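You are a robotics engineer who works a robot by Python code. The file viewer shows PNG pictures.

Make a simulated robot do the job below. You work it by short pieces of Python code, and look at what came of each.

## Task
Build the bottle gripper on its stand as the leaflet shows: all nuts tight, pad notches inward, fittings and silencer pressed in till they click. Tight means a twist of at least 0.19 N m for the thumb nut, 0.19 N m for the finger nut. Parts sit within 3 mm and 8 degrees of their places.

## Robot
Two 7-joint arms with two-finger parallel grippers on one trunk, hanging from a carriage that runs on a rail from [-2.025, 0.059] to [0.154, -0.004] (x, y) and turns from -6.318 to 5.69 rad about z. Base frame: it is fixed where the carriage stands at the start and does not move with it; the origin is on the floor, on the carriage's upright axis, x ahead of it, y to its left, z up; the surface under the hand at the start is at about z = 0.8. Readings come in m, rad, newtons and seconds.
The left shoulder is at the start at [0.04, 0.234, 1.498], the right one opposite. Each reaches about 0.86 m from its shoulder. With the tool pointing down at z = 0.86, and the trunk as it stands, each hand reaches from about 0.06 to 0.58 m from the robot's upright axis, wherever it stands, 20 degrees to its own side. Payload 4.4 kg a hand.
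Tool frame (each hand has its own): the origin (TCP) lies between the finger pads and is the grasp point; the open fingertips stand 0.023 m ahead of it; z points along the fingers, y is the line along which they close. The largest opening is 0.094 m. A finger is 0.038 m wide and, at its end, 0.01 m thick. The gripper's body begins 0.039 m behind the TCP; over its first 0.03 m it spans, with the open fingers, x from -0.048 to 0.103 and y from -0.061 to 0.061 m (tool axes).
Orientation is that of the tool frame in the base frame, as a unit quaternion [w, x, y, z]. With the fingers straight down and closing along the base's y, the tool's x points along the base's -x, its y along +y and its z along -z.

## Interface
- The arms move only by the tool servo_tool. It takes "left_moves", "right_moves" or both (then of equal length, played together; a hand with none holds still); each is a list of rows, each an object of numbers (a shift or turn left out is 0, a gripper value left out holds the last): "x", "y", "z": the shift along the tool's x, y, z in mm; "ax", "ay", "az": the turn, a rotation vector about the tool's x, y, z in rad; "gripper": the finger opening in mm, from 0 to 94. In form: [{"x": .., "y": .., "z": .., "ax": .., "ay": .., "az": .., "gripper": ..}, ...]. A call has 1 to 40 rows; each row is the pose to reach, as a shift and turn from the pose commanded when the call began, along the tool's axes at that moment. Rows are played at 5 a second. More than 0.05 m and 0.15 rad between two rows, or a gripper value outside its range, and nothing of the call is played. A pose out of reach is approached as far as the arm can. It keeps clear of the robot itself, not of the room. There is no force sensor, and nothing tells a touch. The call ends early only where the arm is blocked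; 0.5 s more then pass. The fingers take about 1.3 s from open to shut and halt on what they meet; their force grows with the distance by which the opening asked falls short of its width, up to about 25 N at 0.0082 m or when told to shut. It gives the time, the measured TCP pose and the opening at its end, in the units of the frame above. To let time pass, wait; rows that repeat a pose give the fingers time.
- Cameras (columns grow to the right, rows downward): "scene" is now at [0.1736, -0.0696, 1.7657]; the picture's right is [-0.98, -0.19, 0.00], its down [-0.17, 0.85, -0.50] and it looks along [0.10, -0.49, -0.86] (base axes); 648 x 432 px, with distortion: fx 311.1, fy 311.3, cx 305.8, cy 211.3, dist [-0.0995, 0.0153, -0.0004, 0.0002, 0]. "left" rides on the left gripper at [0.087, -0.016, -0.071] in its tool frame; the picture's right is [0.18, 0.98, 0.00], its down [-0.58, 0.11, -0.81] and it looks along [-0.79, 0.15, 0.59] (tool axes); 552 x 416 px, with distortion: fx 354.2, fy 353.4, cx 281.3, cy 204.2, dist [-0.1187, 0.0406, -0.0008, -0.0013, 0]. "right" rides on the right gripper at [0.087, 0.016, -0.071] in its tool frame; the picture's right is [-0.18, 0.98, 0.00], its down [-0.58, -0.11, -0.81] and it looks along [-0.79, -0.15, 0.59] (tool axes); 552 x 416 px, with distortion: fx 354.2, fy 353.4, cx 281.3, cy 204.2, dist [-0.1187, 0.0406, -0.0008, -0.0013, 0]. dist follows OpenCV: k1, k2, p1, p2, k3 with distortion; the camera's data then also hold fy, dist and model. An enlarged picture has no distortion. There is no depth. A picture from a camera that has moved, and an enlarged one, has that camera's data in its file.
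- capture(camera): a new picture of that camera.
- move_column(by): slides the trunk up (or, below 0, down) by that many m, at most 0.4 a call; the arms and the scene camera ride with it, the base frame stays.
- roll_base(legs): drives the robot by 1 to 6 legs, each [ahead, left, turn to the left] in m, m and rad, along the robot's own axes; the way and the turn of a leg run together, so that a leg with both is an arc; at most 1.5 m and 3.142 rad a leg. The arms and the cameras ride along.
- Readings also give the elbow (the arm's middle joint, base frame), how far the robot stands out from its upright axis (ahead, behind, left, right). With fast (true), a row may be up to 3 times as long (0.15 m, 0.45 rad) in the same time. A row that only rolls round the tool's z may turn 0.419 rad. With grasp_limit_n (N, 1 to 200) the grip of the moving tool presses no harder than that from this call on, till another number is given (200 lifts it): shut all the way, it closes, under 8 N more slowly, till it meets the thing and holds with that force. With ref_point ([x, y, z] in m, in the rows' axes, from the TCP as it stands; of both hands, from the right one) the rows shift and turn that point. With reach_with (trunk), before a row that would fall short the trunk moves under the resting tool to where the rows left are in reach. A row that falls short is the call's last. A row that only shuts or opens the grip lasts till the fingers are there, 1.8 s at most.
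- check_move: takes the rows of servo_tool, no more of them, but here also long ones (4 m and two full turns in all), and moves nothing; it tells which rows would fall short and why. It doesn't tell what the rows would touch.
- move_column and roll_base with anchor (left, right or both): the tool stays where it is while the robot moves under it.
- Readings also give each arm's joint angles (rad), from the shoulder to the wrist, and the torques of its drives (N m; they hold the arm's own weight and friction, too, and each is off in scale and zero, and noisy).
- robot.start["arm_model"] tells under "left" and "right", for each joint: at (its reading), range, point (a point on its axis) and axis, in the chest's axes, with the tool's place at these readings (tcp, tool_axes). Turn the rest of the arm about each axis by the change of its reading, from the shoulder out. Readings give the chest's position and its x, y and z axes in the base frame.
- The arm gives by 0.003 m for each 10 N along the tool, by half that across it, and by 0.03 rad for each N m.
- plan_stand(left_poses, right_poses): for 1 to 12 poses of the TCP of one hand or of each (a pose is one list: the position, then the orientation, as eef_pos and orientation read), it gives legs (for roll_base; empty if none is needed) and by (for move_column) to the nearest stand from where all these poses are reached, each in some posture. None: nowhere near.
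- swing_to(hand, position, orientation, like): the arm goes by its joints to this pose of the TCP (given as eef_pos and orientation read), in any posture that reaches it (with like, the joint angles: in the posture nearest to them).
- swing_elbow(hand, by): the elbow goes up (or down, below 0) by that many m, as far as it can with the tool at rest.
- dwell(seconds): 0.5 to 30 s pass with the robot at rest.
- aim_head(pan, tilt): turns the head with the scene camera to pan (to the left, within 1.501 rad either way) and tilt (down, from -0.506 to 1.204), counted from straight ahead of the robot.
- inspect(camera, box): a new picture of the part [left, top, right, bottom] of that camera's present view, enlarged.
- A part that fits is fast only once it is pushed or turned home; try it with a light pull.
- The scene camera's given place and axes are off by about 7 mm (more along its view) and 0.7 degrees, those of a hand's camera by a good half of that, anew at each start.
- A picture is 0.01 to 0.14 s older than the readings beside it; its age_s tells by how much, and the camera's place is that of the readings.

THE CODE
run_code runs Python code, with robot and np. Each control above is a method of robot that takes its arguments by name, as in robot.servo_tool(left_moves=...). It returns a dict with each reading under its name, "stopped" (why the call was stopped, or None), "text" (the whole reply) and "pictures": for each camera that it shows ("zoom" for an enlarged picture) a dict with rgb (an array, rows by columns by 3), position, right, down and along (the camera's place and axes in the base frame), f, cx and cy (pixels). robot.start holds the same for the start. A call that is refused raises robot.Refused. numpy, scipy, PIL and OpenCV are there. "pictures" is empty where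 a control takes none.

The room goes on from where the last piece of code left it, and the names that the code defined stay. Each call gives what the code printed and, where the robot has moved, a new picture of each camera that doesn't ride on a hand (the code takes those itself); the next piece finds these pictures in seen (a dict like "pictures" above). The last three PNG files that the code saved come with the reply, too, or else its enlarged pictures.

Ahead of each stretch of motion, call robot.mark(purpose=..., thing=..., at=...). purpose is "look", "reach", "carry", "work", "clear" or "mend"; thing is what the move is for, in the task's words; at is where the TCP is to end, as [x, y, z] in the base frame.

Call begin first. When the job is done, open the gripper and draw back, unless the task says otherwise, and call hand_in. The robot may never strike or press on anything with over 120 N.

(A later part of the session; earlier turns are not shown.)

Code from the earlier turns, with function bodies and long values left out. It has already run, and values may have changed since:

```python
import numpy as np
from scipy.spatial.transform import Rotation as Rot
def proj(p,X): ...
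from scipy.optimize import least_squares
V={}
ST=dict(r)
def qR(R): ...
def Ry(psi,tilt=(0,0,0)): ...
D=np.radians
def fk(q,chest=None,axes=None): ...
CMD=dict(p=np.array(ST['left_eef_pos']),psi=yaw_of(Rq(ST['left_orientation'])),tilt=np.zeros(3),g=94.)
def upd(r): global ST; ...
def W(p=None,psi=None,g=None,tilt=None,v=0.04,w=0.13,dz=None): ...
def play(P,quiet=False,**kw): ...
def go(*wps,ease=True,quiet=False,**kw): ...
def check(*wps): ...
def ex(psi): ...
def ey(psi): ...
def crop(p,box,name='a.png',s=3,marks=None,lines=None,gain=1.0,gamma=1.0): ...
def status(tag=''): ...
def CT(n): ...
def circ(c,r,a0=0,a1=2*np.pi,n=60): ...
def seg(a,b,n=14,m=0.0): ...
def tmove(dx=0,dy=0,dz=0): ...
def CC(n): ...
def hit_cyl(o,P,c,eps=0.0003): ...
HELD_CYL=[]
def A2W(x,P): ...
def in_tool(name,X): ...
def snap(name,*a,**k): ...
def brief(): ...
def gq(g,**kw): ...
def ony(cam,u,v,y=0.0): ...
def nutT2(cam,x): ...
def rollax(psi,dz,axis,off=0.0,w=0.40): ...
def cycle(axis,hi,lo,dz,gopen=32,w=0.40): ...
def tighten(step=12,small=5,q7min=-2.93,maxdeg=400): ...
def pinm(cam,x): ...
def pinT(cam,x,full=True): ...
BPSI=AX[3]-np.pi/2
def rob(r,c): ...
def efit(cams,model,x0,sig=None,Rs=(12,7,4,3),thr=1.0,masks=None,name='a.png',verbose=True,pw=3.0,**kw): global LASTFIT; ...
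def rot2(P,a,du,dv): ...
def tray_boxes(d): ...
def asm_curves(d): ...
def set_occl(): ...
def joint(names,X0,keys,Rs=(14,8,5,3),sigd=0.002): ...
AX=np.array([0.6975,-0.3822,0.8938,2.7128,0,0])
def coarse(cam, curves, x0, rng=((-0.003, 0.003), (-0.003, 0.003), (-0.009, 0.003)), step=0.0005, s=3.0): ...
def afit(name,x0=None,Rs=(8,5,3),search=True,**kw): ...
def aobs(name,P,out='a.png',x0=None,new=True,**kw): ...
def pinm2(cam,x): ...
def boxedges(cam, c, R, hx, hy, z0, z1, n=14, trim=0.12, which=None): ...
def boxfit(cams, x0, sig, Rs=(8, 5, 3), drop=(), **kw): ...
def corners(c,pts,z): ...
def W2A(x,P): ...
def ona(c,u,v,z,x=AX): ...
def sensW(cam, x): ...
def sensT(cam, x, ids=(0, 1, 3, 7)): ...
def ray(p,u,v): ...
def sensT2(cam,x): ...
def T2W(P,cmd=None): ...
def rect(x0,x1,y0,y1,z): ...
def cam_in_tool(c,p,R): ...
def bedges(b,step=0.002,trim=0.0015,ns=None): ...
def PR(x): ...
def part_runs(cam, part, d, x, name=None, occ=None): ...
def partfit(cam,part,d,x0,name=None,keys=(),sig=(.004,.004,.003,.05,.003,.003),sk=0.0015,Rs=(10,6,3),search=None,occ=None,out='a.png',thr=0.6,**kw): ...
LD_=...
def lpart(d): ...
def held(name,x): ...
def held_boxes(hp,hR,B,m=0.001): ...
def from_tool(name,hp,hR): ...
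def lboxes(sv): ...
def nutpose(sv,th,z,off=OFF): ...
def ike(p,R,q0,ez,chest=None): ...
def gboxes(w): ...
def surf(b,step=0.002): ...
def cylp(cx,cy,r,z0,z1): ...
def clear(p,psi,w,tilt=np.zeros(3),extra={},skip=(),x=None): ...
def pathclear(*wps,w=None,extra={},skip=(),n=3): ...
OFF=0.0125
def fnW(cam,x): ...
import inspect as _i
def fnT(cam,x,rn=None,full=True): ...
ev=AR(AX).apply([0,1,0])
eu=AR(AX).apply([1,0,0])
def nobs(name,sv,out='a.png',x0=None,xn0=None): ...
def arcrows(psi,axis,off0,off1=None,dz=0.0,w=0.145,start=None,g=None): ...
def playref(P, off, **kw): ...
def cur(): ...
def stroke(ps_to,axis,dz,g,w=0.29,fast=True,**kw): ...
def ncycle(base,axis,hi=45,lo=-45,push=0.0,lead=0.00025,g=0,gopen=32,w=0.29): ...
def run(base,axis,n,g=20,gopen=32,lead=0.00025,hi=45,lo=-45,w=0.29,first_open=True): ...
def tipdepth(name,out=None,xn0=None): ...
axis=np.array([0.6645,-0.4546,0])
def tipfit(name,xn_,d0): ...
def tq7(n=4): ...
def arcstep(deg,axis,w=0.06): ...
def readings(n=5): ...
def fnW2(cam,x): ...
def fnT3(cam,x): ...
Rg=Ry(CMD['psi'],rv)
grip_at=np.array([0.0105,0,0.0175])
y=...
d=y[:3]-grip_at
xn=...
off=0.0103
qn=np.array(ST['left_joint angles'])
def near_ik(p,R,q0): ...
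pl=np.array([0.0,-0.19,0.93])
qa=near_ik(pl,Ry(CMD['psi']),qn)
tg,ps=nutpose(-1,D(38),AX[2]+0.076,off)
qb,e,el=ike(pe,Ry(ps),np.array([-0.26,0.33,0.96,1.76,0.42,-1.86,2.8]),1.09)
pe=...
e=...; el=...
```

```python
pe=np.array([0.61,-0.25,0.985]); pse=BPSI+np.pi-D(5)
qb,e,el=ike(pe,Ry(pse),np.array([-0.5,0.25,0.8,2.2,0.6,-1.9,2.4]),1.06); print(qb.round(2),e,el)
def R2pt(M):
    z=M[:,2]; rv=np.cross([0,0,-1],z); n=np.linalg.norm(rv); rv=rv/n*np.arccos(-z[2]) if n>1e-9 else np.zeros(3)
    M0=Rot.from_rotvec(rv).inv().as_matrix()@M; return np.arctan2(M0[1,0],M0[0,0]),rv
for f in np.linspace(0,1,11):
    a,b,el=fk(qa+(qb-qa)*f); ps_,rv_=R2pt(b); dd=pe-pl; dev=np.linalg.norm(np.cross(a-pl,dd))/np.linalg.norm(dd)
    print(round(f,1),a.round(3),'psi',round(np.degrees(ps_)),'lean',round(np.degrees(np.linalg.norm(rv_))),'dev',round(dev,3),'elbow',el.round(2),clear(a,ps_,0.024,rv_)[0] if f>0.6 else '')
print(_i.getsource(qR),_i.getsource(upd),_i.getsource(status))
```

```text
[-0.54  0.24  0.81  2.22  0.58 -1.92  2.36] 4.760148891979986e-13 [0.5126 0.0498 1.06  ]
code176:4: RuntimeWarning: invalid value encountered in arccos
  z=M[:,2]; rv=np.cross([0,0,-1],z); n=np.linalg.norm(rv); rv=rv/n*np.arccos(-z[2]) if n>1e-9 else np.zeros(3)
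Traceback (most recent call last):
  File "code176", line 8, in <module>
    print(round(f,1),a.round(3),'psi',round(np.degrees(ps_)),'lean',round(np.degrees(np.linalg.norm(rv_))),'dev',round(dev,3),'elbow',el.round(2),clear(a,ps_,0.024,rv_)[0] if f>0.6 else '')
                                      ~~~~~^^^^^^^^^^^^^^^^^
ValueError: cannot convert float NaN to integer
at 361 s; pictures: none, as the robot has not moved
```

```python
def R2pt(M):
    z=M[:,2]; rv=np.cross([0,0,-1],z); n=np.linalg.norm(rv); rv=rv/n*np.arctan2(n,-z[2]) if n>1e-9 else np.zeros(3)
    M0=Rot.from_rotvec(rv).inv().as_matrix()@M; return np.arctan2(M0[1,0],M0[0,0]),rv
for f in np.linspace(0,1,11):
    a,b,el=fk(qa+(qb-qa)*f); ps_,rv_=R2pt(b); dd=pe-pl; dev=np.linalg.norm(np.cross(a-pl,dd))/np.linalg.norm(dd)
    print(round(f,1),a.round(3),'psi',round(np.degrees(ps_)),'lean',round(np.degrees(np.linalg.norm(rv_))),'dev',round(dev,3),'elbow',el.round(2),clear(a,ps_,0.024,rv_)[0] if f>0.6 else '')
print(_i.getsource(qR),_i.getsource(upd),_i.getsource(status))
```

```text
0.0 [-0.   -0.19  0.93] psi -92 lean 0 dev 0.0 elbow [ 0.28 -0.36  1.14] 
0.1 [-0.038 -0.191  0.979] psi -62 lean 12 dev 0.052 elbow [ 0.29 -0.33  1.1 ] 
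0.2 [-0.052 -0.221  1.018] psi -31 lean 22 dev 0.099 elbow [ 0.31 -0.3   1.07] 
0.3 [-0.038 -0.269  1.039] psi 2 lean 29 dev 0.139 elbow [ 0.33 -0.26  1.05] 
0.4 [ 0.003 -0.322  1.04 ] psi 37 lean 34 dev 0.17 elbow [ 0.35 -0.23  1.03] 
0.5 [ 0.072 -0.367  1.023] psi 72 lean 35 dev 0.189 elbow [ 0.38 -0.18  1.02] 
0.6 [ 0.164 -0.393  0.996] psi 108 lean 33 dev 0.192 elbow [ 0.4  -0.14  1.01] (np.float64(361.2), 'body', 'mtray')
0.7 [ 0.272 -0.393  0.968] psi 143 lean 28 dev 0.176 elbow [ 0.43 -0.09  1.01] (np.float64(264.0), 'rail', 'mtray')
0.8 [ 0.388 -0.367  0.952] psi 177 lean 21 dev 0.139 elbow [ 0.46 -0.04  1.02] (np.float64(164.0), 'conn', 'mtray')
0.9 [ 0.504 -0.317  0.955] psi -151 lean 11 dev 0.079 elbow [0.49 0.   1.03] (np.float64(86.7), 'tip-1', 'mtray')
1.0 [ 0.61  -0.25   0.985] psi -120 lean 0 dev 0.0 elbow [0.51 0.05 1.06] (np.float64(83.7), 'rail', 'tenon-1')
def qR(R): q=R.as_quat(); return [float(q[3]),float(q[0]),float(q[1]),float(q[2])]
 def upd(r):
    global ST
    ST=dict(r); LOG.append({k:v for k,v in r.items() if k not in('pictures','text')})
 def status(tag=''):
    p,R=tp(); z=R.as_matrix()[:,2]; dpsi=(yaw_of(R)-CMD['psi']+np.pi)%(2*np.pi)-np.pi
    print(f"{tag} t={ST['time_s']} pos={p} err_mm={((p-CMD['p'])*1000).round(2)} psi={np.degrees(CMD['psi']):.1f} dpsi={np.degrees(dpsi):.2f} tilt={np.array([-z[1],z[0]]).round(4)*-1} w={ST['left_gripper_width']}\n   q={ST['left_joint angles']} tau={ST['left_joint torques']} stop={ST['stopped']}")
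at 361 s; pictures: none, as the robot has not moved
```

```python
tgs,ps_=nutpose(-1,D(30),0.947,off)
robot.mark(purpose='carry',thing='finger nut',at=[float(a) for a in tgs])
go(W(CMD['p']-Rg.apply([0,0,0.015]),v=0.015),W(pl,tilt=np.zeros(3),v=0.03,w=0.1))
snap('U4',save=None)
xn=efit(CT('U4'),fnT,xn,sig=[.003,.003,.003,.03,.03],Rs=(8,4,3),thr=0.5,name='a.png',box=[900,200,1600,800],s=1.2,gain=1.6)
```

```text
t=362.9 pos=[ 0.001  -0.1895  0.931 ] err_mm=[1.01 0.5  0.95] psi=-91.5 dpsi=-0.22 tilt=[-0.0015  0.0041] w=0.0236
   q=[0.887, -0.023, -1.895, 1.833, 0.831, -1.508, -0.979] tau=[16.61, -7.93, 8.38, 5.63, -0.08, -0.01, -0.05] stop=None
U4 (1271, 2402, 3)
fit [ 0.01   -0.      0.0193  0.0006 -0.0009] sd [0.11 0.03 0.14 3.46 2.59] {'inl': 96, 'n': 102, 'med': 0.197206025354339}
at 363 s; pictures: scene, a.png
```

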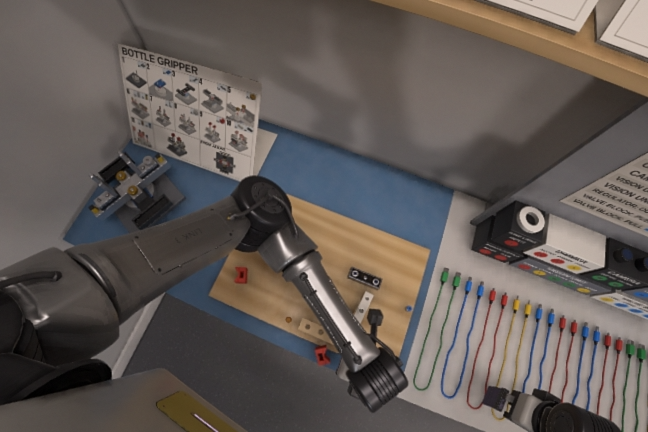

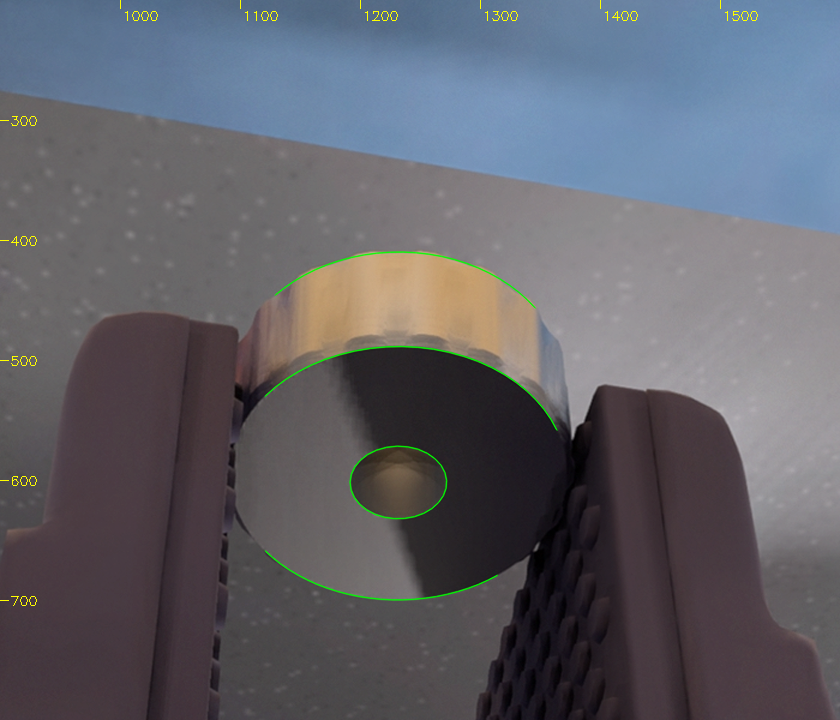

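```python
try:
    r=robot.swing_to(hand='left',position=[float(a) for a in pe],orientation=qR(Ry(pse)),like=[float(a) for a in qb]); upd(r); print(r['text'][:300])
    CMD.update(p=pe.copy(),psi=float(pse),tilt=np.zeros(3)); status(); print(ST['left_elbow'],ST['chest position'])
    snap('U5',save=None)
    xn=efit(CT('U5'),fnT,xn,sig=[.003,.003,.003,.03,.03],Rs=(8,4,3),thr=0.5,name='a.png',box=[0,0,2402,1271],s=0.5,gain=1.3)
except robot.Refused as e: print('refused',e)
```

```text
time_s: 369.3
left_eef_pos: [0.6098, -0.2491, 0.9851]
left_orientation: [-0.002, -0.503, 0.864, -0.001]
left_gripper_width: 0.0236
left_joint angles: [-0.522, 0.23, 0.819, 2.222, 0.564, -1.932, 2.347]
left_joint torques: [-2.5, 12.59, 5.35, 7.72, 0.13, 0.07, -0.13]
left_elbow: [0.5058, 0.049, 1.0548
 t=369.3 pos=[ 0.6092 -0.2501  0.9836] err_mm=[-0.76 -0.15 -1.41] psi=240.4 dpsi=0.04 tilt=[-0.0028 -0.    ] w=0.0236
   q=[-0.522, 0.23, 0.819, 2.222, 0.564, -1.932, 2.347] tau=[-2.5, 12.59, 5.35, 7.72, 0.13, 0.07, -0.13] stop=None
[0.5058, 0.049, 1.0548] [0.1489, -0.0049, 1.3793]
U5 (1271, 2402, 3)
fit [ 0.0102 -0.      0.0192  0.0014 -0.    ] sd [0.13 0.03 0.15 3.7  2.94] {'inl': 98, 'n': 102, 'med': 0.3768397640653245}
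at 369 s; pictures: scene, a.png
```

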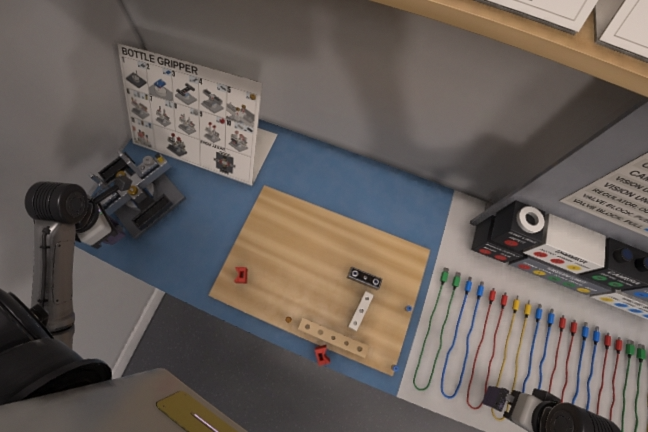

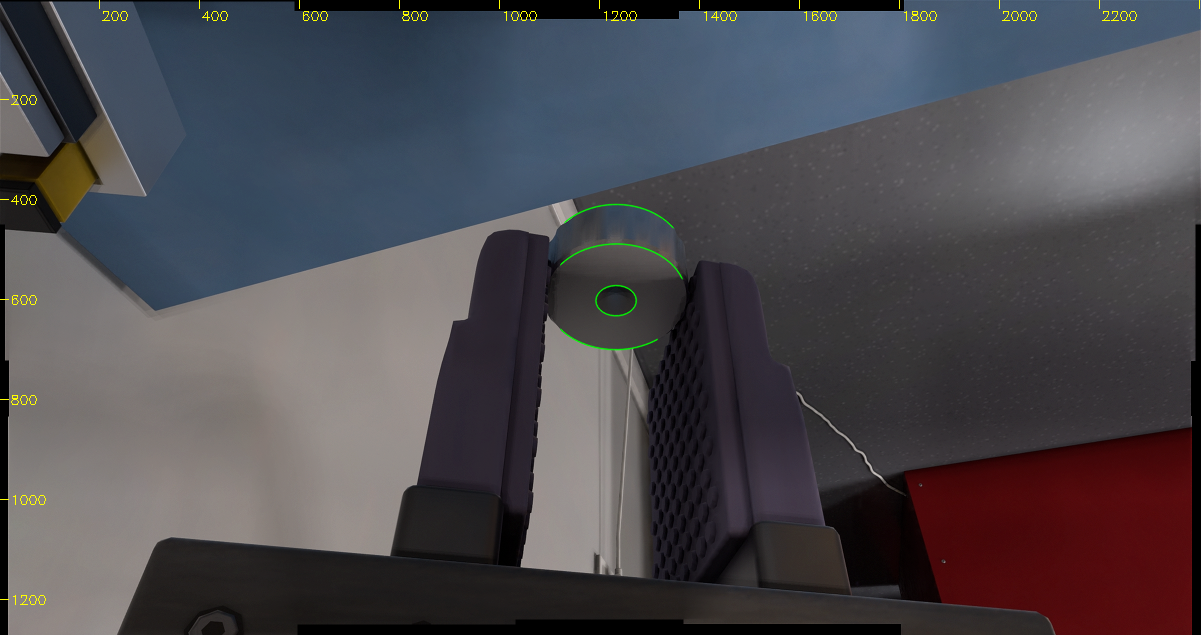

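```python
off=0.0102
tg,ps=nutpose(-1,D(28),AX[2]+0.077,off)
path=[W(tg+0.03*eu-0.025*ev+[0,0,0.016],psi=ps-D(8),v=0.03),W(tg+0.004*eu-0.008*ev+[0,0,0.012],psi=ps,v=0.02),W(tg,v=0.012)]
pathclear(*path,w=0.024); check(*path)
go(*path); print(ST['left_elbow'])
HELD_CYL[:]=[((off,0),0.0128,(0.019,0.034))]
s,x=aobs('U6',[0,-0.079,0.034],out='a.png')
xn=efit(CT('U6'),fnT,xn,sig=[.005,.002,.003,.02,.02],Rs=(8,4,3),thr=0.5,name=None)
```

```text
((np.float64(12.5), 'rail', 'tenon-1'), 7, [0.73, -0.3, 0.971])
((np.float64(13.7), 'rail', 'tenon-1'), 7, [0.73, -0.299, 0.972])
((np.float64(14.9), 'rail', 'tenon-1'), 7, [0.73, -0.299, 0.973])
8 every row is in reach
 t=371.1 pos=[ 0.7287 -0.3011  0.9702] err_mm=[-1.05 -0.97 -0.63] psi=273.4 dpsi=-0.11 tilt=[-0.0015  0.0031] w=0.0236
   q=[-0.367, 0.435, 0.915, 1.806, 0.581, -1.862, 2.716] tau=[-0.5, 18.57, 6.23, 7.97, 0.0, 0.09, -0.13] stop=None
[0.5681, -0.0244, 1.0639]
U6 (1271, 2402, 3)
fit [ 0.6982 -0.3835  0.8969  2.7084 -0.0015 -0.0036] sd [0.07 0.06 0.1  0.65 0.95 0.7 ] {'inl': 86, 'n': 155, 'med': 1.003613736082753}
U6 target in tool [11.6  -0.76 39.87] asm yaw - tool yaw -28.24 z lag mm -3.1
fit [ 0.0101 -0.      0.0192  0.0026 -0.0012] sd [0.12 0.03 0.14 3.31 2.63] {'inl': 99, 'n': 102, 'med': 0.23137226683384687}
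at 371 s; pictures: scene, a.png
```

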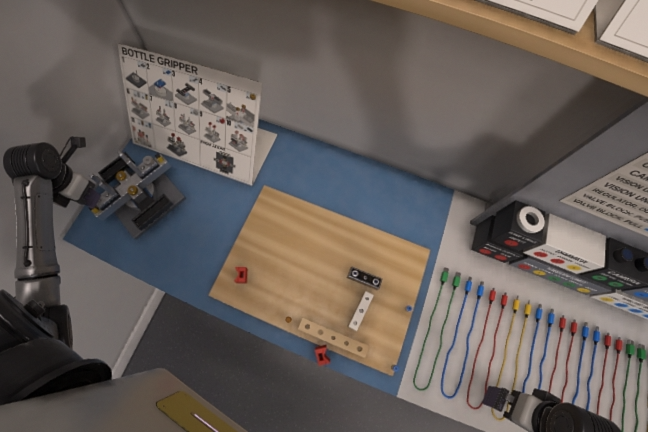

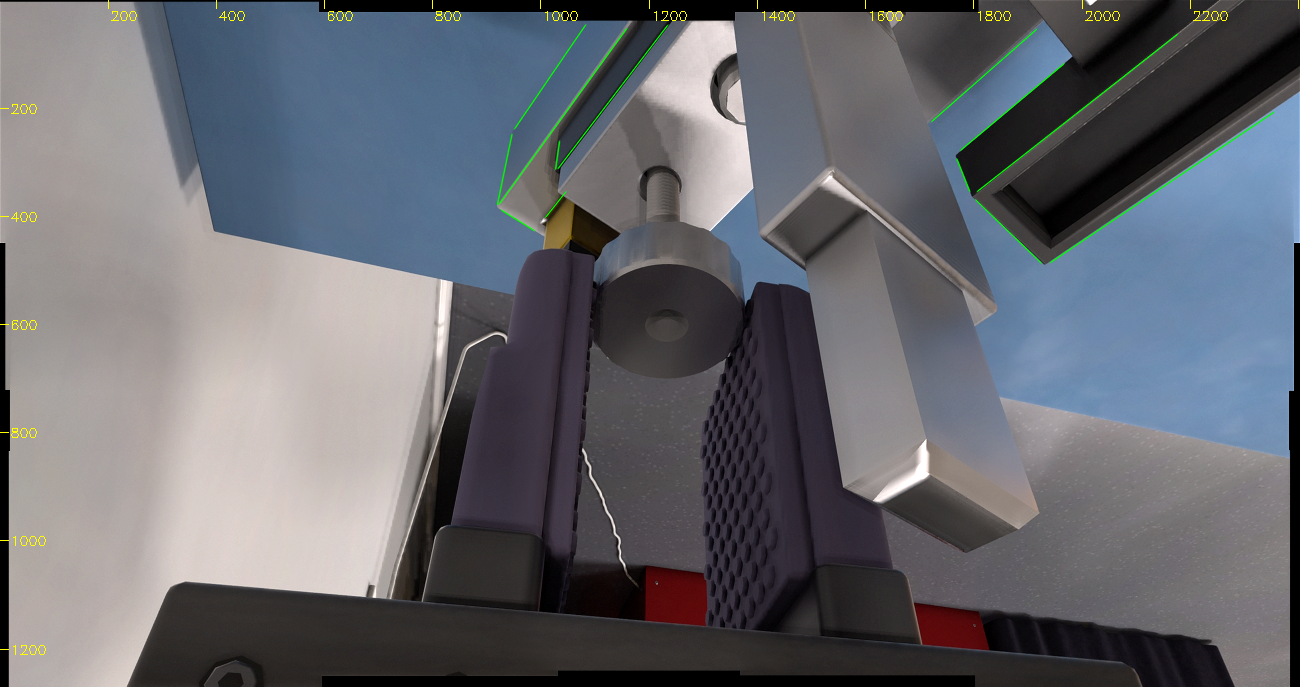

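```python
def occ_nut(name,xn_):
    c_=V[name]['cmd']; Rt=Ry(float(c_['psi']),c_['tilt']); ot=CT(name)['position']
    return lambda cam,Pw: hit_cyl(ot,Rt.inv().apply(Pw-c_['p']),((xn_[0],xn_[1]),0.0128,(xn_[2],xn_[2]+0.0105)),-0.001)
def lobs(name,sv,x,xn_,out='a.png',new=True,**kw):
    if new: snap(name,save=None)
    x0=np.r_[A2W(x,[0,sv*0.079,0.012]),x[3]+sv*np.pi/2,0,0] if len(x)==6 and kw.pop('asm',True) else x
    xl,_=partfit(CC(name),lpart,LD_,x0,name,sig=(.003,.003,.003,.02,.005,.005),Rs=(10,6,3),search=((-.002,.002),(-.002,.002),(-.003,.003)),occ=occ_nut(name,xn_),out=out,gain=1.3,**kw)
    t=in_tool(name,PR(xl).apply([0,0,0.022])+xl[:3]); print(name,'hole axis at stud tip, in tool',(t*1000).round(2)); return t,xl
t,xl=lobs('U6',-1,x,xn,new=False)
crop('U6',[1100,250,1350,450],'b.png',4,gain=1.3)
for n in ('T3','T4','T6','T9','T11'):
    t_,_=lobs(n,1,V[n]['ax'],np.array([0.0107,0,0.0167]),out=None,new=False); print('   asm',(in_tool(n,A2W(V[n]['ax'],[0,0.079,0.034]))*1000).round(2))
```

```text
fit [ 0.732  -0.311   0.9082  1.1277  0.0026 -0.0004] sd [0.02 0.03 0.05 0.78 0.47 0.53] {'inl': 128, 'n': 228, 'med': 0.7389997713865056}
U6 hole axis at stud tip, in tool [10.96 -1.64 40.59]
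fit [ 0.6651 -0.4562  0.9043  4.2728  0.0007 -0.0007] sd [0.03 0.02 0.07 0.56 0.45 0.63] {'inl': 174, 'n': 268, 'med': 0.5336684714313052}
T3 hole axis at stud tip, in tool [ 8.26 -0.18 39.52]
   asm [ 8.68 -0.23 38.95]
fit [ 0.6639 -0.4555  0.9066  4.2729 -0.0005 -0.0016] sd [0.03 0.02 0.05 0.55 0.42 0.54] {'inl': 172, 'n': 250, 'med': 0.5883649862650631}
T4 hole axis at stud tip, in tool [10.61 -0.95 28.2 ]
   asm [10.56 -0.53 29.27]
fit [ 0.6641 -0.4554  0.902   4.274  -0.0003  0.0044] sd [0.03 0.02 0.08 0.49 0.5  0.77] {'inl': 171, 'n': 229, 'med': 0.5365128024648136}
T6 hole axis at stud tip, in tool [10.5  -0.33 20.35]
   asm [10.82 -0.25 20.58]
fit [ 0.6638 -0.4551  0.9061  4.2811  0.0017 -0.0002] sd [0.04 0.02 0.08 0.64 0.5  0.93] {'inl': 115, 'n': 232, 'med': 0.92671092962897}
T9 hole axis at stud tip, in tool [12.68 -0.5  15.88]
   asm [12.68 -0.12 17.  ]
fit [ 0.6634 -0.4544  0.9071  4.2671 -0.0032  0.0017] sd [0.03 0.02 0.06 0.54 0.46 0.85] {'inl': 150, 'n': 232, 'med': 0.6311948632515902}
T11 hole axis at stud tip, in tool [13.55 -0.55 14.39]
   asm [13.46  0.27 15.78]
at 371 s; pictures: a.png, b.png
```

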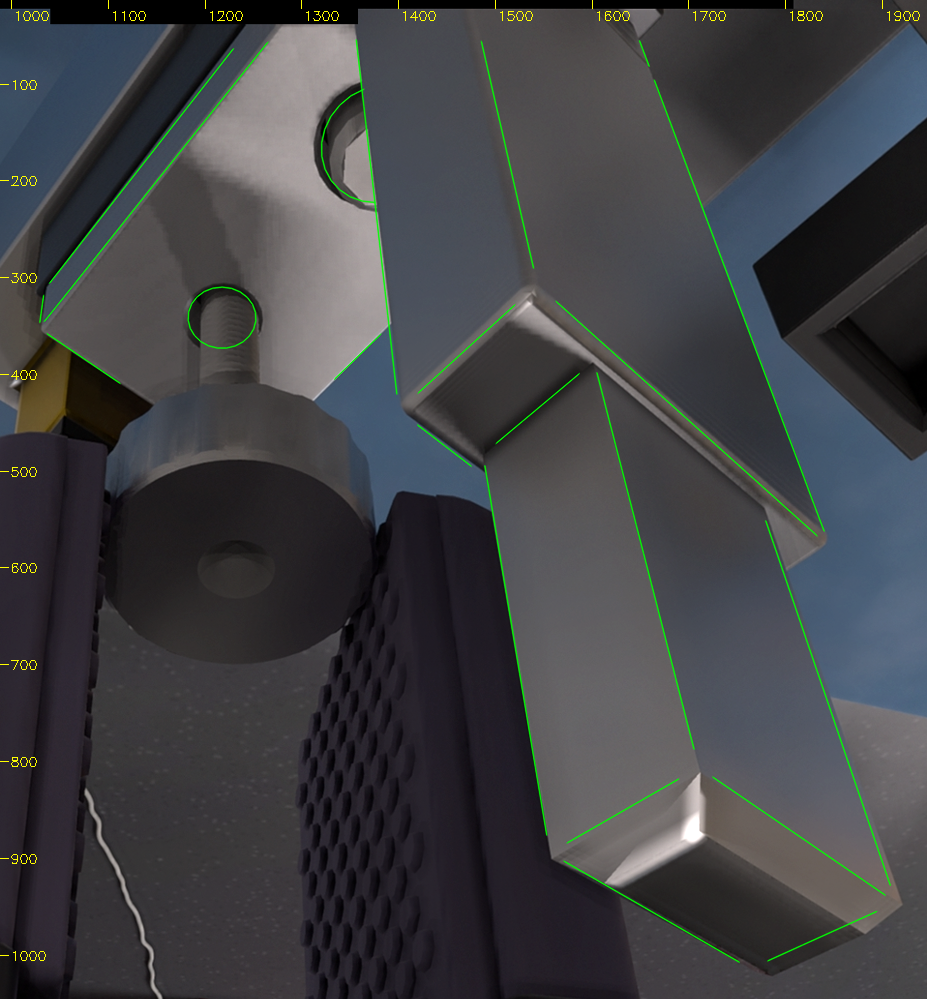

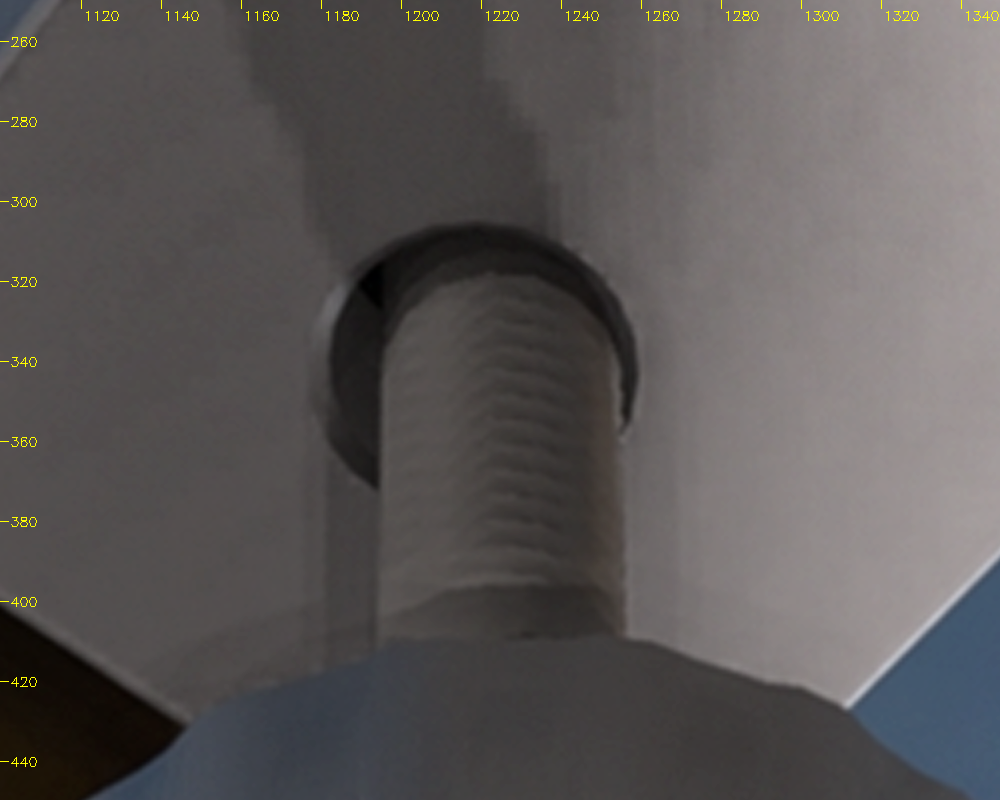

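```python
go(W(tmove(0.0008,-0.0006,0.005),v=0.008),quiet=True); brief()
s,x=aobs('U7',[0,-0.079,0.034],out=None,x0=x)
t,xl=lobs('U7',-1,x,xn,new=False,out=None)
crop('U7',[1000,150,1500,550],'a.png',2.4,gain=1.5,lines=[((0,255,0),proj(CT('U7'),seg([0.0101,sy*0.003,0.045],[0.0101,sy*0.003,0.052]))) for sy in (1,-1)]+[((255,0,0),proj(CT('U7'),circ([0.0101,0,(s[2]+t[2])/2+0.015],0.004)))])
```

```text
t=371.6 psi=273 w=0.0236 q7=2.712 tau7=-0.08 tau=[0.73, 19.07, 6.26, 7.53]
U7 (1271, 2402, 3)
fit [ 0.6988 -0.3848  0.8967  2.7082 -0.003  -0.0076] sd [0.08 0.06 0.1  0.72 0.91 0.57] {'inl': 112, 'n': 155, 'med': 0.7182769865298886}
U7 target in tool [12.09 -0.59 35.09] asm yaw - tool yaw -28.25 z lag mm -2.9
fit [ 0.7328 -0.3127  0.9084  1.1388 -0.0004 -0.0042] sd [0.02 0.03 0.05 0.71 0.49 0.5 ] {'inl': 125, 'n': 225, 'med': 0.5333735349680031}
U7 hole axis at stud tip, in tool [11.87 -1.66 35.37]
at 372 s; pictures: scene, a.png
```

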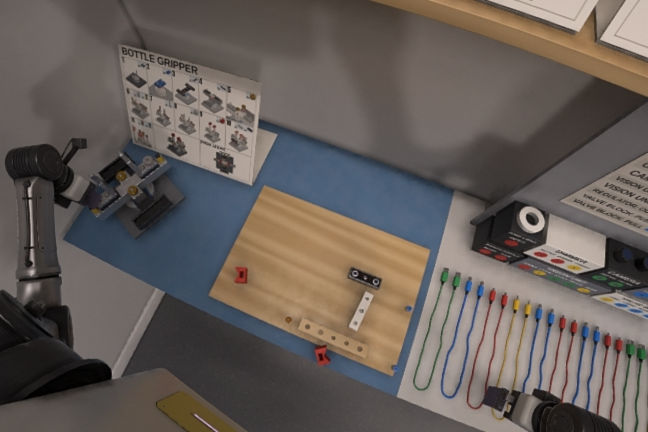

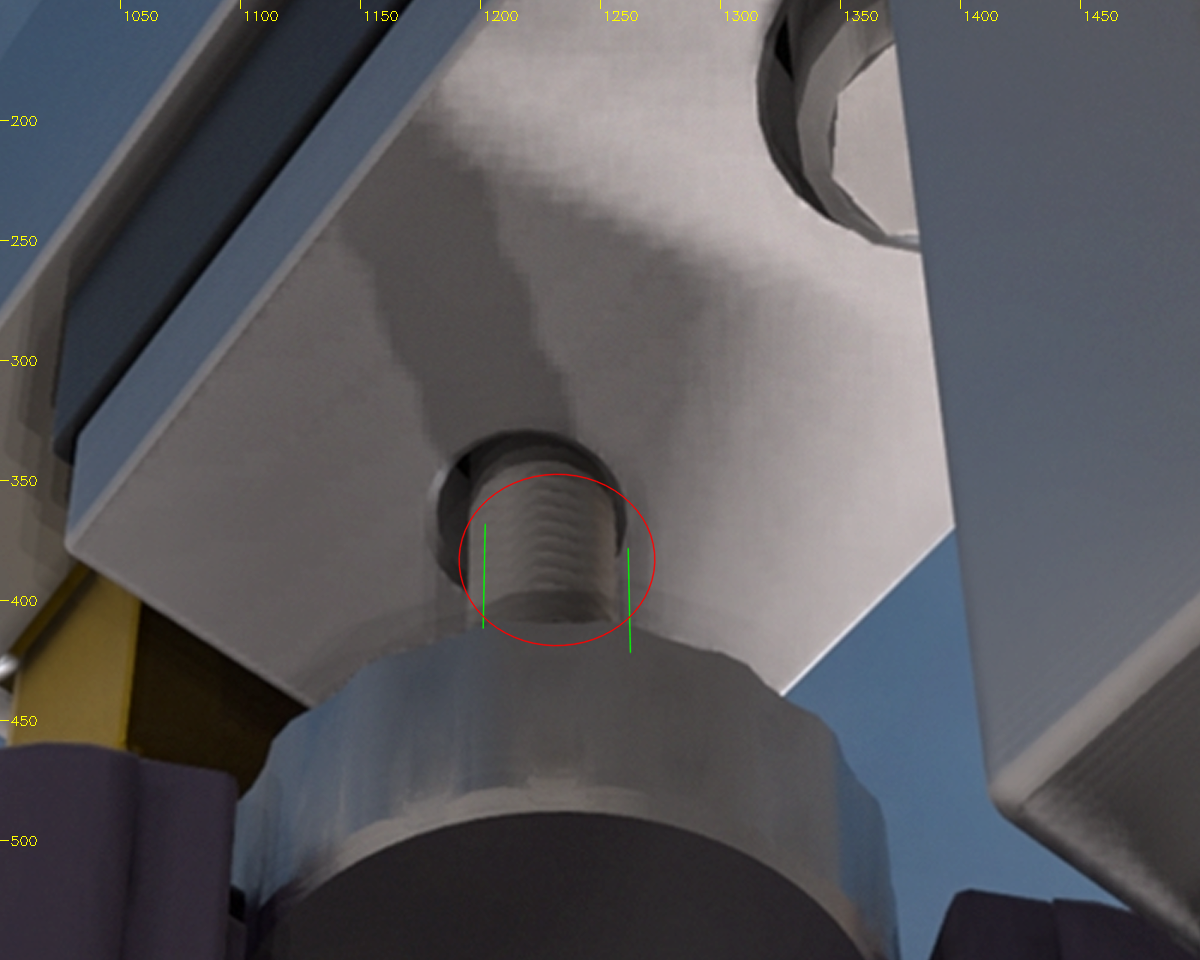

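```python
go(W(tmove(0.0015,-0.0007,0.0005),v=0.003),quiet=True); brief()
s,x=aobs('U8',[0,-0.079,0.034],out=None,x0=x)
t,xl=lobs('U8',-1,x,xn,new=False,out=None)
crop('U8',[1000,150,1500,550],'a.png',2.0,gain=1.5,lines=[((0,255,0),proj(CT('U8'),seg([0.0101,sy*0.003,0.045],[0.0101,sy*0.003,0.052]))) for sy in (1,-1)]+[((255,0,0),proj(CT('U8'),circ([0.0101,0,(s[2]+t[2])/2+0.015],0.004)))])
```

```text
t=372.2 psi=273 w=0.0236 q7=2.71 tau7=-0.12 tau=[0.92, 20.25, 6.32, 7.68]
U8 (1271, 2402, 3)
fit [ 0.6987 -0.3835  0.8969  2.7113 -0.0037 -0.0084] sd [0.09 0.06 0.11 0.71 0.85 0.53] {'inl': 128, 'n': 161, 'med': 0.4978757315952069}
U8 target in tool [ 9.21  0.36 34.36] asm yaw - tool yaw -28.07 z lag mm -3.1
fit [ 0.7323 -0.3111  0.9075  1.14    0.0022 -0.0038] sd [0.02 0.03 0.05 0.75 0.49 0.48] {'inl': 136, 'n': 227, 'med': 0.6921741633221283}
U8 hole axis at stud tip, in tool [ 8.8  -0.56 35.76]
at 372 s; pictures: scene, a.png
```

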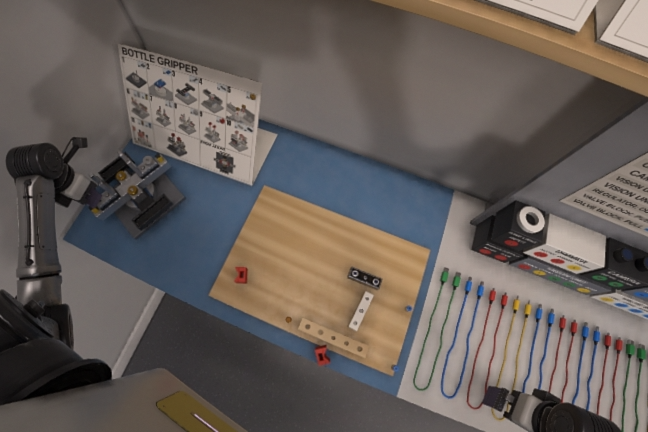

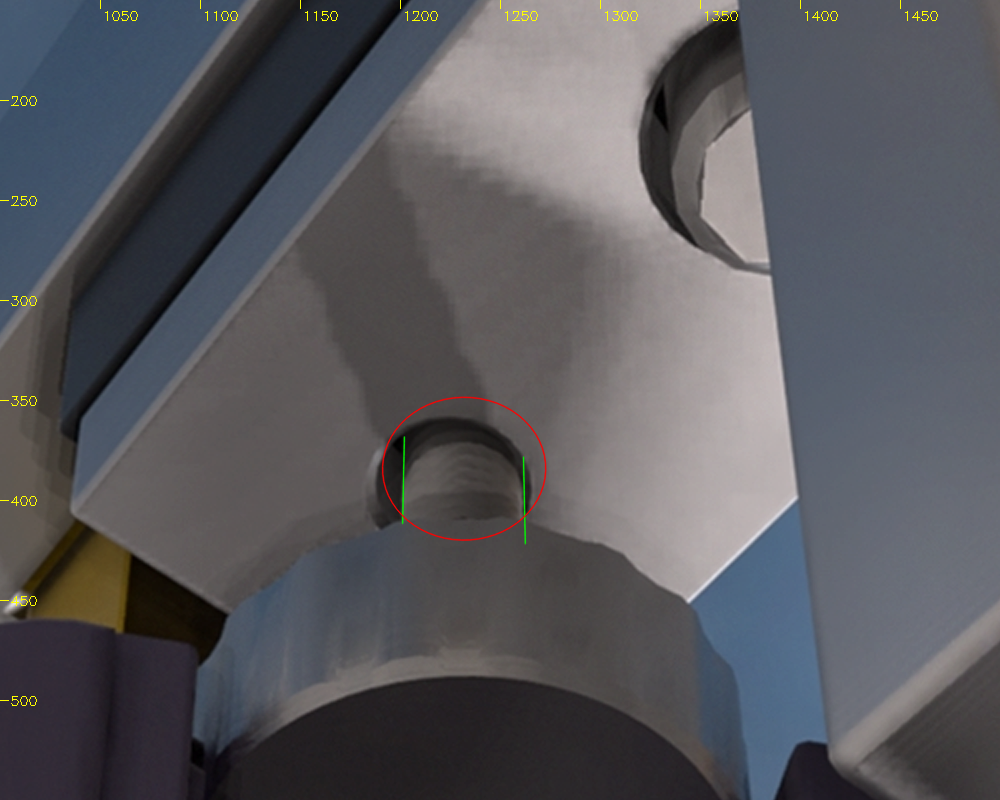

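```python
robot.mark(purpose='work',thing='finger nut',at=[float(a) for a in tmove(0,0,0.02)])
go(W(tmove(-0.0001,0,0.0055),v=0.004),quiet=True); brief()
s,x=aobs('U9',[0,-0.079,0.034],out=None,x0=x)
t,xl=lobs('U9',-1,x,xn,new=False,out=None)
xn=efit(CT('U9'),fnT,xn,sig=[.005,.002,.003,.05,.05],Rs=(12,8,4,3),thr=0.5,name='a.png',box=[950,150,1650,850],s=1.3,gain=1.5)
```

```text
t=373.0 psi=273 w=0.0236 q7=2.704 tau7=-0.05 tau=[-0.02, 19.57, 6.32, 7.3]
U9 (1271, 2402, 3)
fit [ 0.6987 -0.3846  0.8968  2.7136 -0.006  -0.0086] sd [0.06 0.04 0.1  0.53 0.71 0.47] {'inl': 139, 'n': 174, 'med': 0.572715437371047}
U9 target in tool [10.17  0.59 29.14] asm yaw - tool yaw -27.94 z lag mm -3.0
fit [ 0.732  -0.3129  0.9081  1.1407 -0.0015 -0.0033] sd [0.02 0.02 0.05 0.7  0.55 0.5 ] {'inl': 130, 'n': 221, 'med': 0.7332547608904592}
U9 hole axis at stud tip, in tool [10.59 -0.13 29.69]
fit [ 0.0101 -0.      0.0192  0.0031 -0.0028] sd [0.13 0.03 0.15 3.74 2.89] {'inl': 95, 'n': 102, 'med': 0.20705312878720852}
at 373 s; pictures: scene, a.png
```

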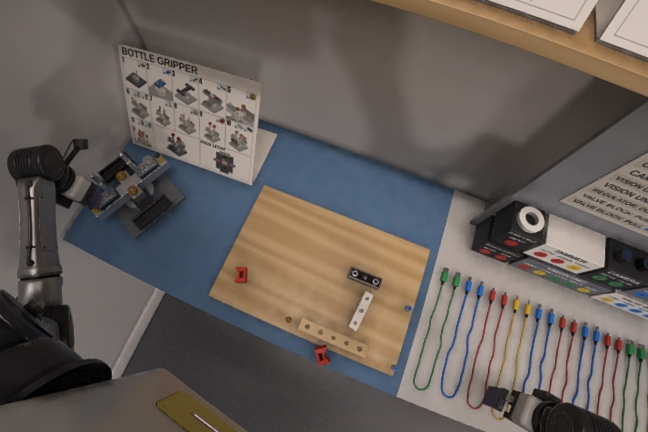

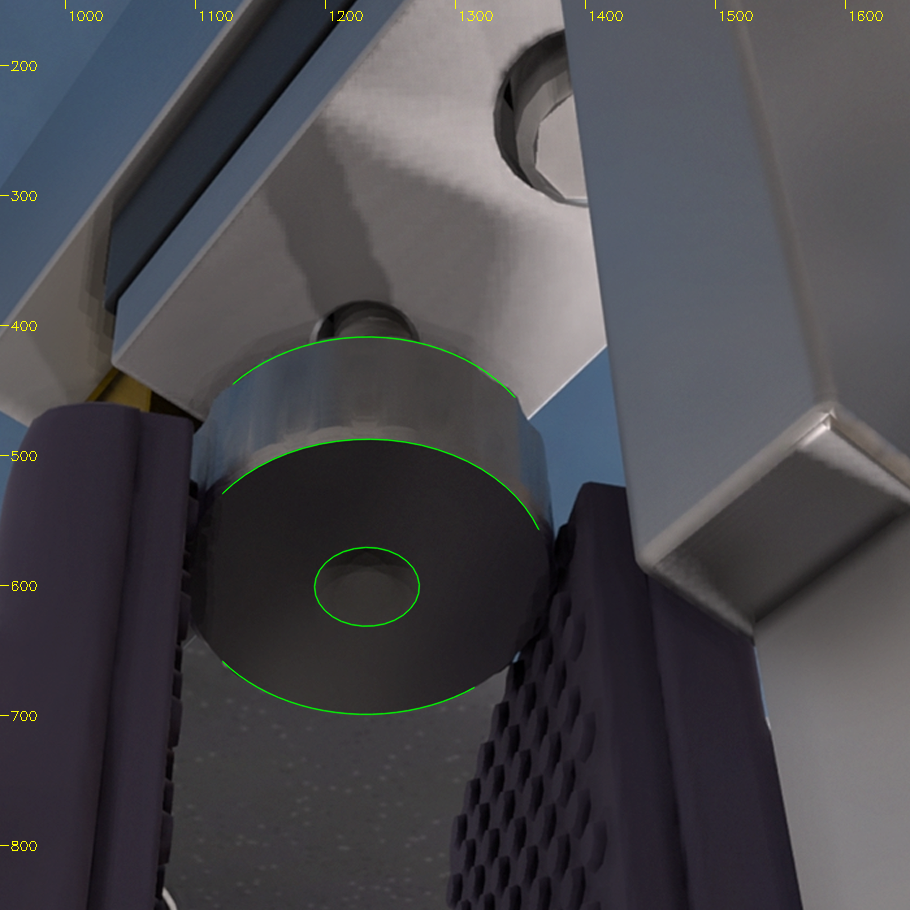

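```python
go(W(tmove(0.0001,0.0002,0.009),v=0.008),quiet=True); brief()
s,x=aobs('U10',[0,-0.079,0.034],out=None,x0=x)
xn=efit(CT('U10'),fnT,xn,sig=[.005,.002,.003,.05,.05],Rs=(12,8,4,3),thr=0.5,name='a.png',box=[950,150,1650,850],s=1.3,gain=1.5)
print('nut top',(0.034+s[2]-xn[2])*1000)
assert abs(0.034+s[2]-xn[2]-0.038)<0.0012
axis=CMD['p']+0.0104*ex(CMD['psi'])+0.0001*ey(CMD['psi']); print(axis)
B2=BPSI+np.pi
play(arcrows(B2-D(42),axis,0.0104,dz=0.0002),True); brief(); print(ST['left_joint angles'],ST['left_elbow'])
xn,im=tipdepth('U11',xn0=xn,out='b.png'); print(xn[:3]*1000); crop('U11',[300,0,1900,1271],'c.png',0.6,gain=1.4)
```

```text
t=373.8 psi=273 w=0.0232 q7=2.707 tau7=-0.03 tau=[-0.1, 19.1, 6.36, 6.93]
U10 (1271, 2402, 3)
fit [ 0.6992 -0.3846  0.8955  2.7145 -0.0076 -0.0098] sd [0.05 0.03 0.09 0.45 0.65 0.44] {'inl': 150, 'n': 193, 'med': 0.5704504237298612}
U10 target in tool [10.09 -0.06 21.56] asm yaw - tool yaw -27.89 z lag mm -1.7
fit [ 0.01    0.      0.0193  0.0081 -0.0011] sd [0.12 0.03 0.15 3.87 2.82] {'inl': 96, 'n': 102, 'med': 0.2269927964664262}
nut top 36.207765975065136
Traceback (most recent call last):
  File "code185", line 5, in <module>
    assert abs(0.034+s[2]-xn[2]-0.038)<0.0012
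           ^^^^^^^^^^^^^^^^^^^^^^^^^^^^^^^^^^
AssertionError
at 374 s; pictures: scene, a.png
```

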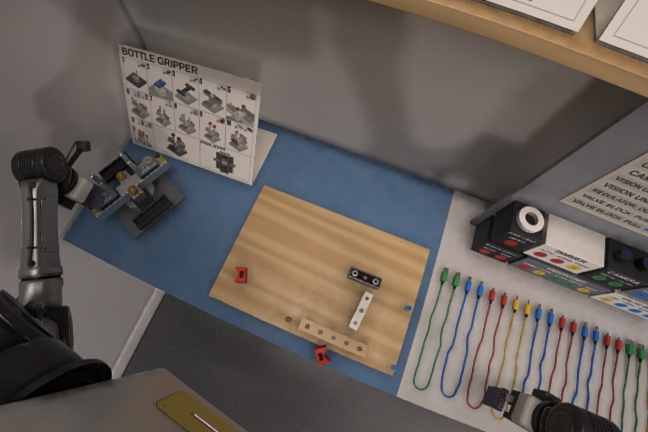

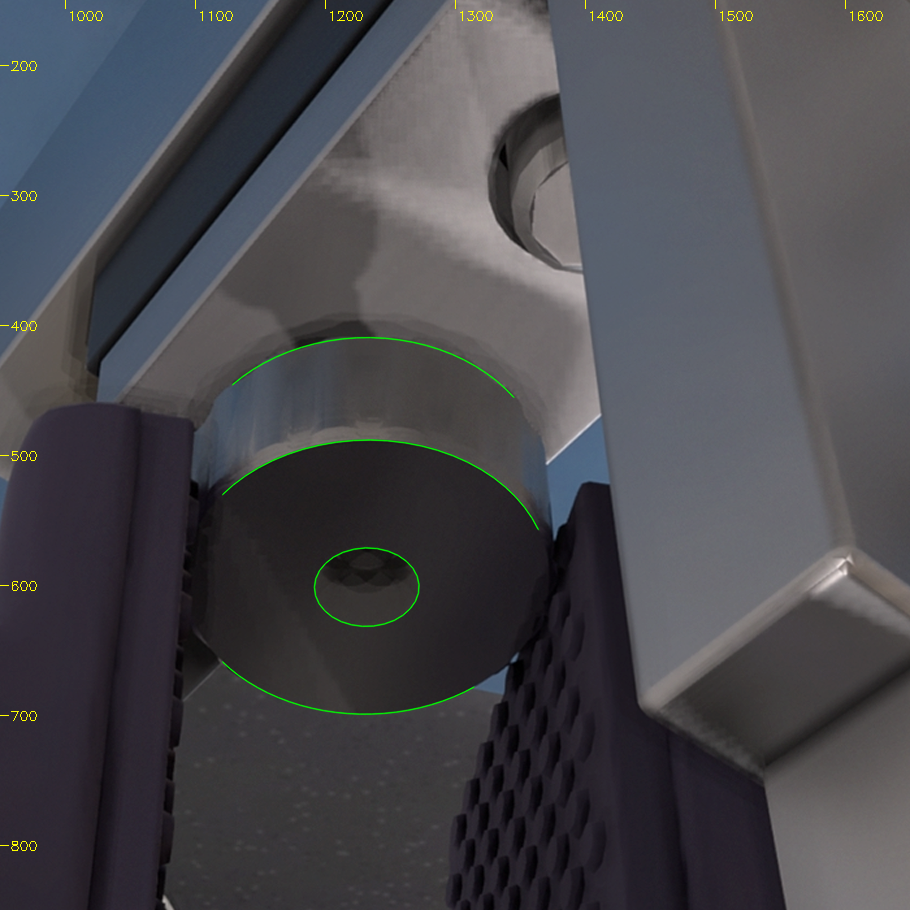

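```python
axis=CMD['p']+0.0102*ex(CMD['psi'])+0.0*ey(CMD['psi']); print(axis)
B2=BPSI+np.pi
k=cur(); k[2]-=0.0015
play(np.vstack([k,arcrows(B2-D(42),axis,0.0102,dz=0.0002,start=k)]),True); brief(); print(ST['left_joint angles'],ST['left_elbow'])
xn,im=tipdepth('U11',xn0=xn,out='b.png'); print(xn[:3]*1000); crop('U11',[300,0,1900,1271],'c.png',0.6,gain=1.4)
s,x2=aobs('U11',[0,-0.079,0.034],out=None,x0=x,new=False); t,xl=lobs('U11',-1,x,xn,new=False,out=None)
```

```text
[ 0.7316 -0.3126  0.9508]
  t=376.5 psi=203 w=0.0234 q7=1.726 tau7=-0.13 tau=[-1.02, 18.62, 7.31, 5.16]
[-0.593, 0.648, 0.73, 1.723, 0.84, -1.587, 1.726] [0.6377, 0.0046, 1.1272]
U11 (1271, 2402, 3)
[10.0682 -0.0639 18.695 ]
fit [ 0.6988 -0.3843  0.8924  2.7108 -0.0044 -0.0049] sd [0.05 0.08 0.11 0.69 0.85 0.63] {'inl': 143, 'n': 157, 'med': 0.37009152378006904}
U11 target in tool [10.09  0.15 22.85] asm yaw - tool yaw 41.9 z lag mm 1.4
fit [ 0.7326 -0.3123  0.9043  1.1446 -0.0041 -0.0011] sd [0.03 0.02 0.08 0.72 0.33 0.72] {'inl': 147, 'n': 193, 'med': 0.7796172483828112}
U11 hole axis at stud tip, in tool [ 9.18 -0.07 22.82]
at 376 s; pictures: scene, b.png, c.png
```

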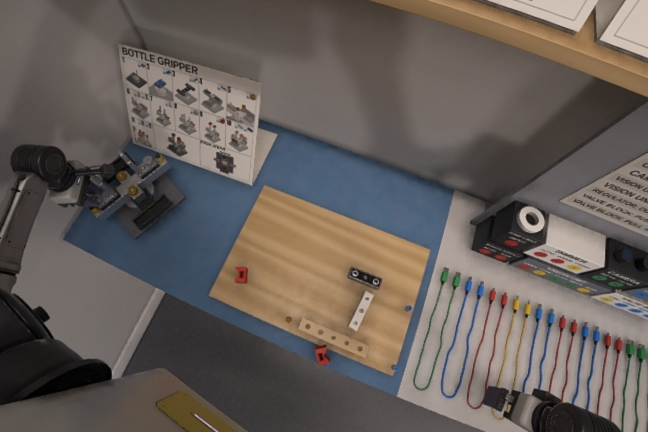

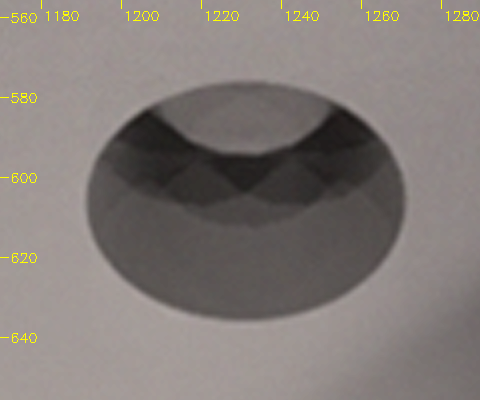

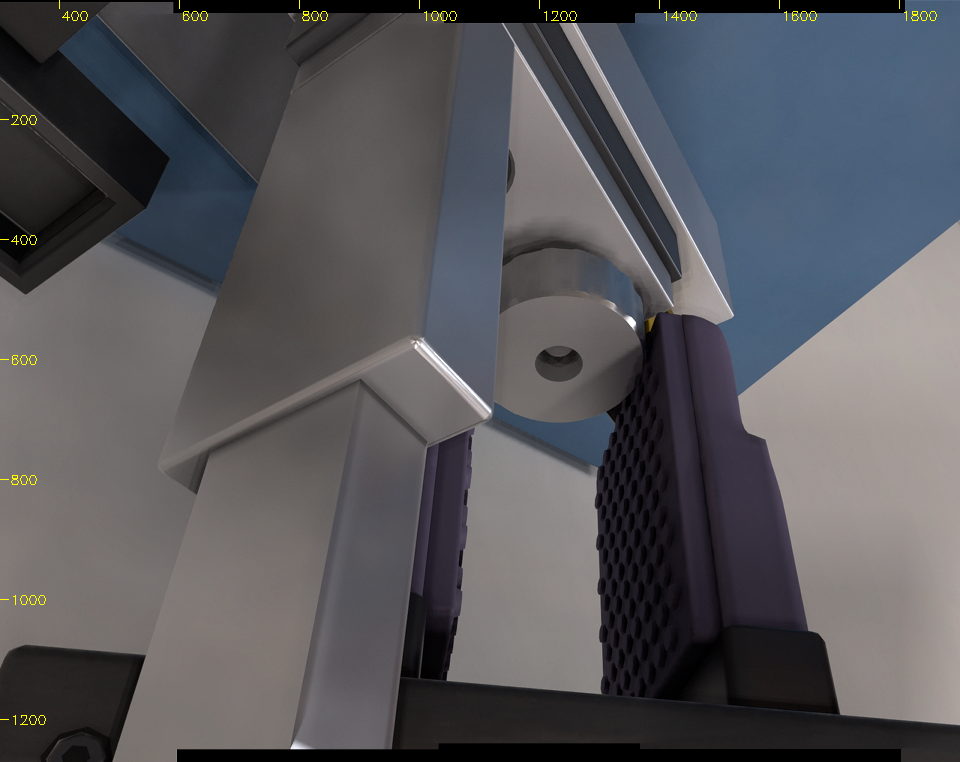

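```python
k=cur(); k[7]=32
play(np.vstack([k,arcrows(B2+D(28),axis,0.0102,OFF,dz=0.001,start=k,w=0.2)]),True,fast=True); brief(); print(ST['left_joint angles'],ST['left_elbow'])
snap('U12',save=None)
xn=efit(CT('U12'),fnT,[OFF,0,0.0145,0,0],sig=[.003,.002,.003,.02,.02],Rs=(24,12,8,4,3),thr=0.5,name='a.png',box=[950,150,1650,850],s=1.3,gain=1.5)
```

```text
t=379.0 psi=273 w=0.0321 q7=2.716 tau7=-0.1 tau=[0.84, 19.71, 5.85, 7.47]
[-0.37, 0.424, 0.89, 1.759, 0.571, -1.805, 2.716] [0.5608, -0.0231, 1.0612]
U12 (1271, 2402, 3)
fit [0.0115 0.0001 0.0165 0.004  0.0032] sd [0.12 0.03 0.14 3.24 2.59] {'inl': 96, 'n': 102, 'med': 0.31138766685331415}
at 379 s; pictures: scene, a.png
```

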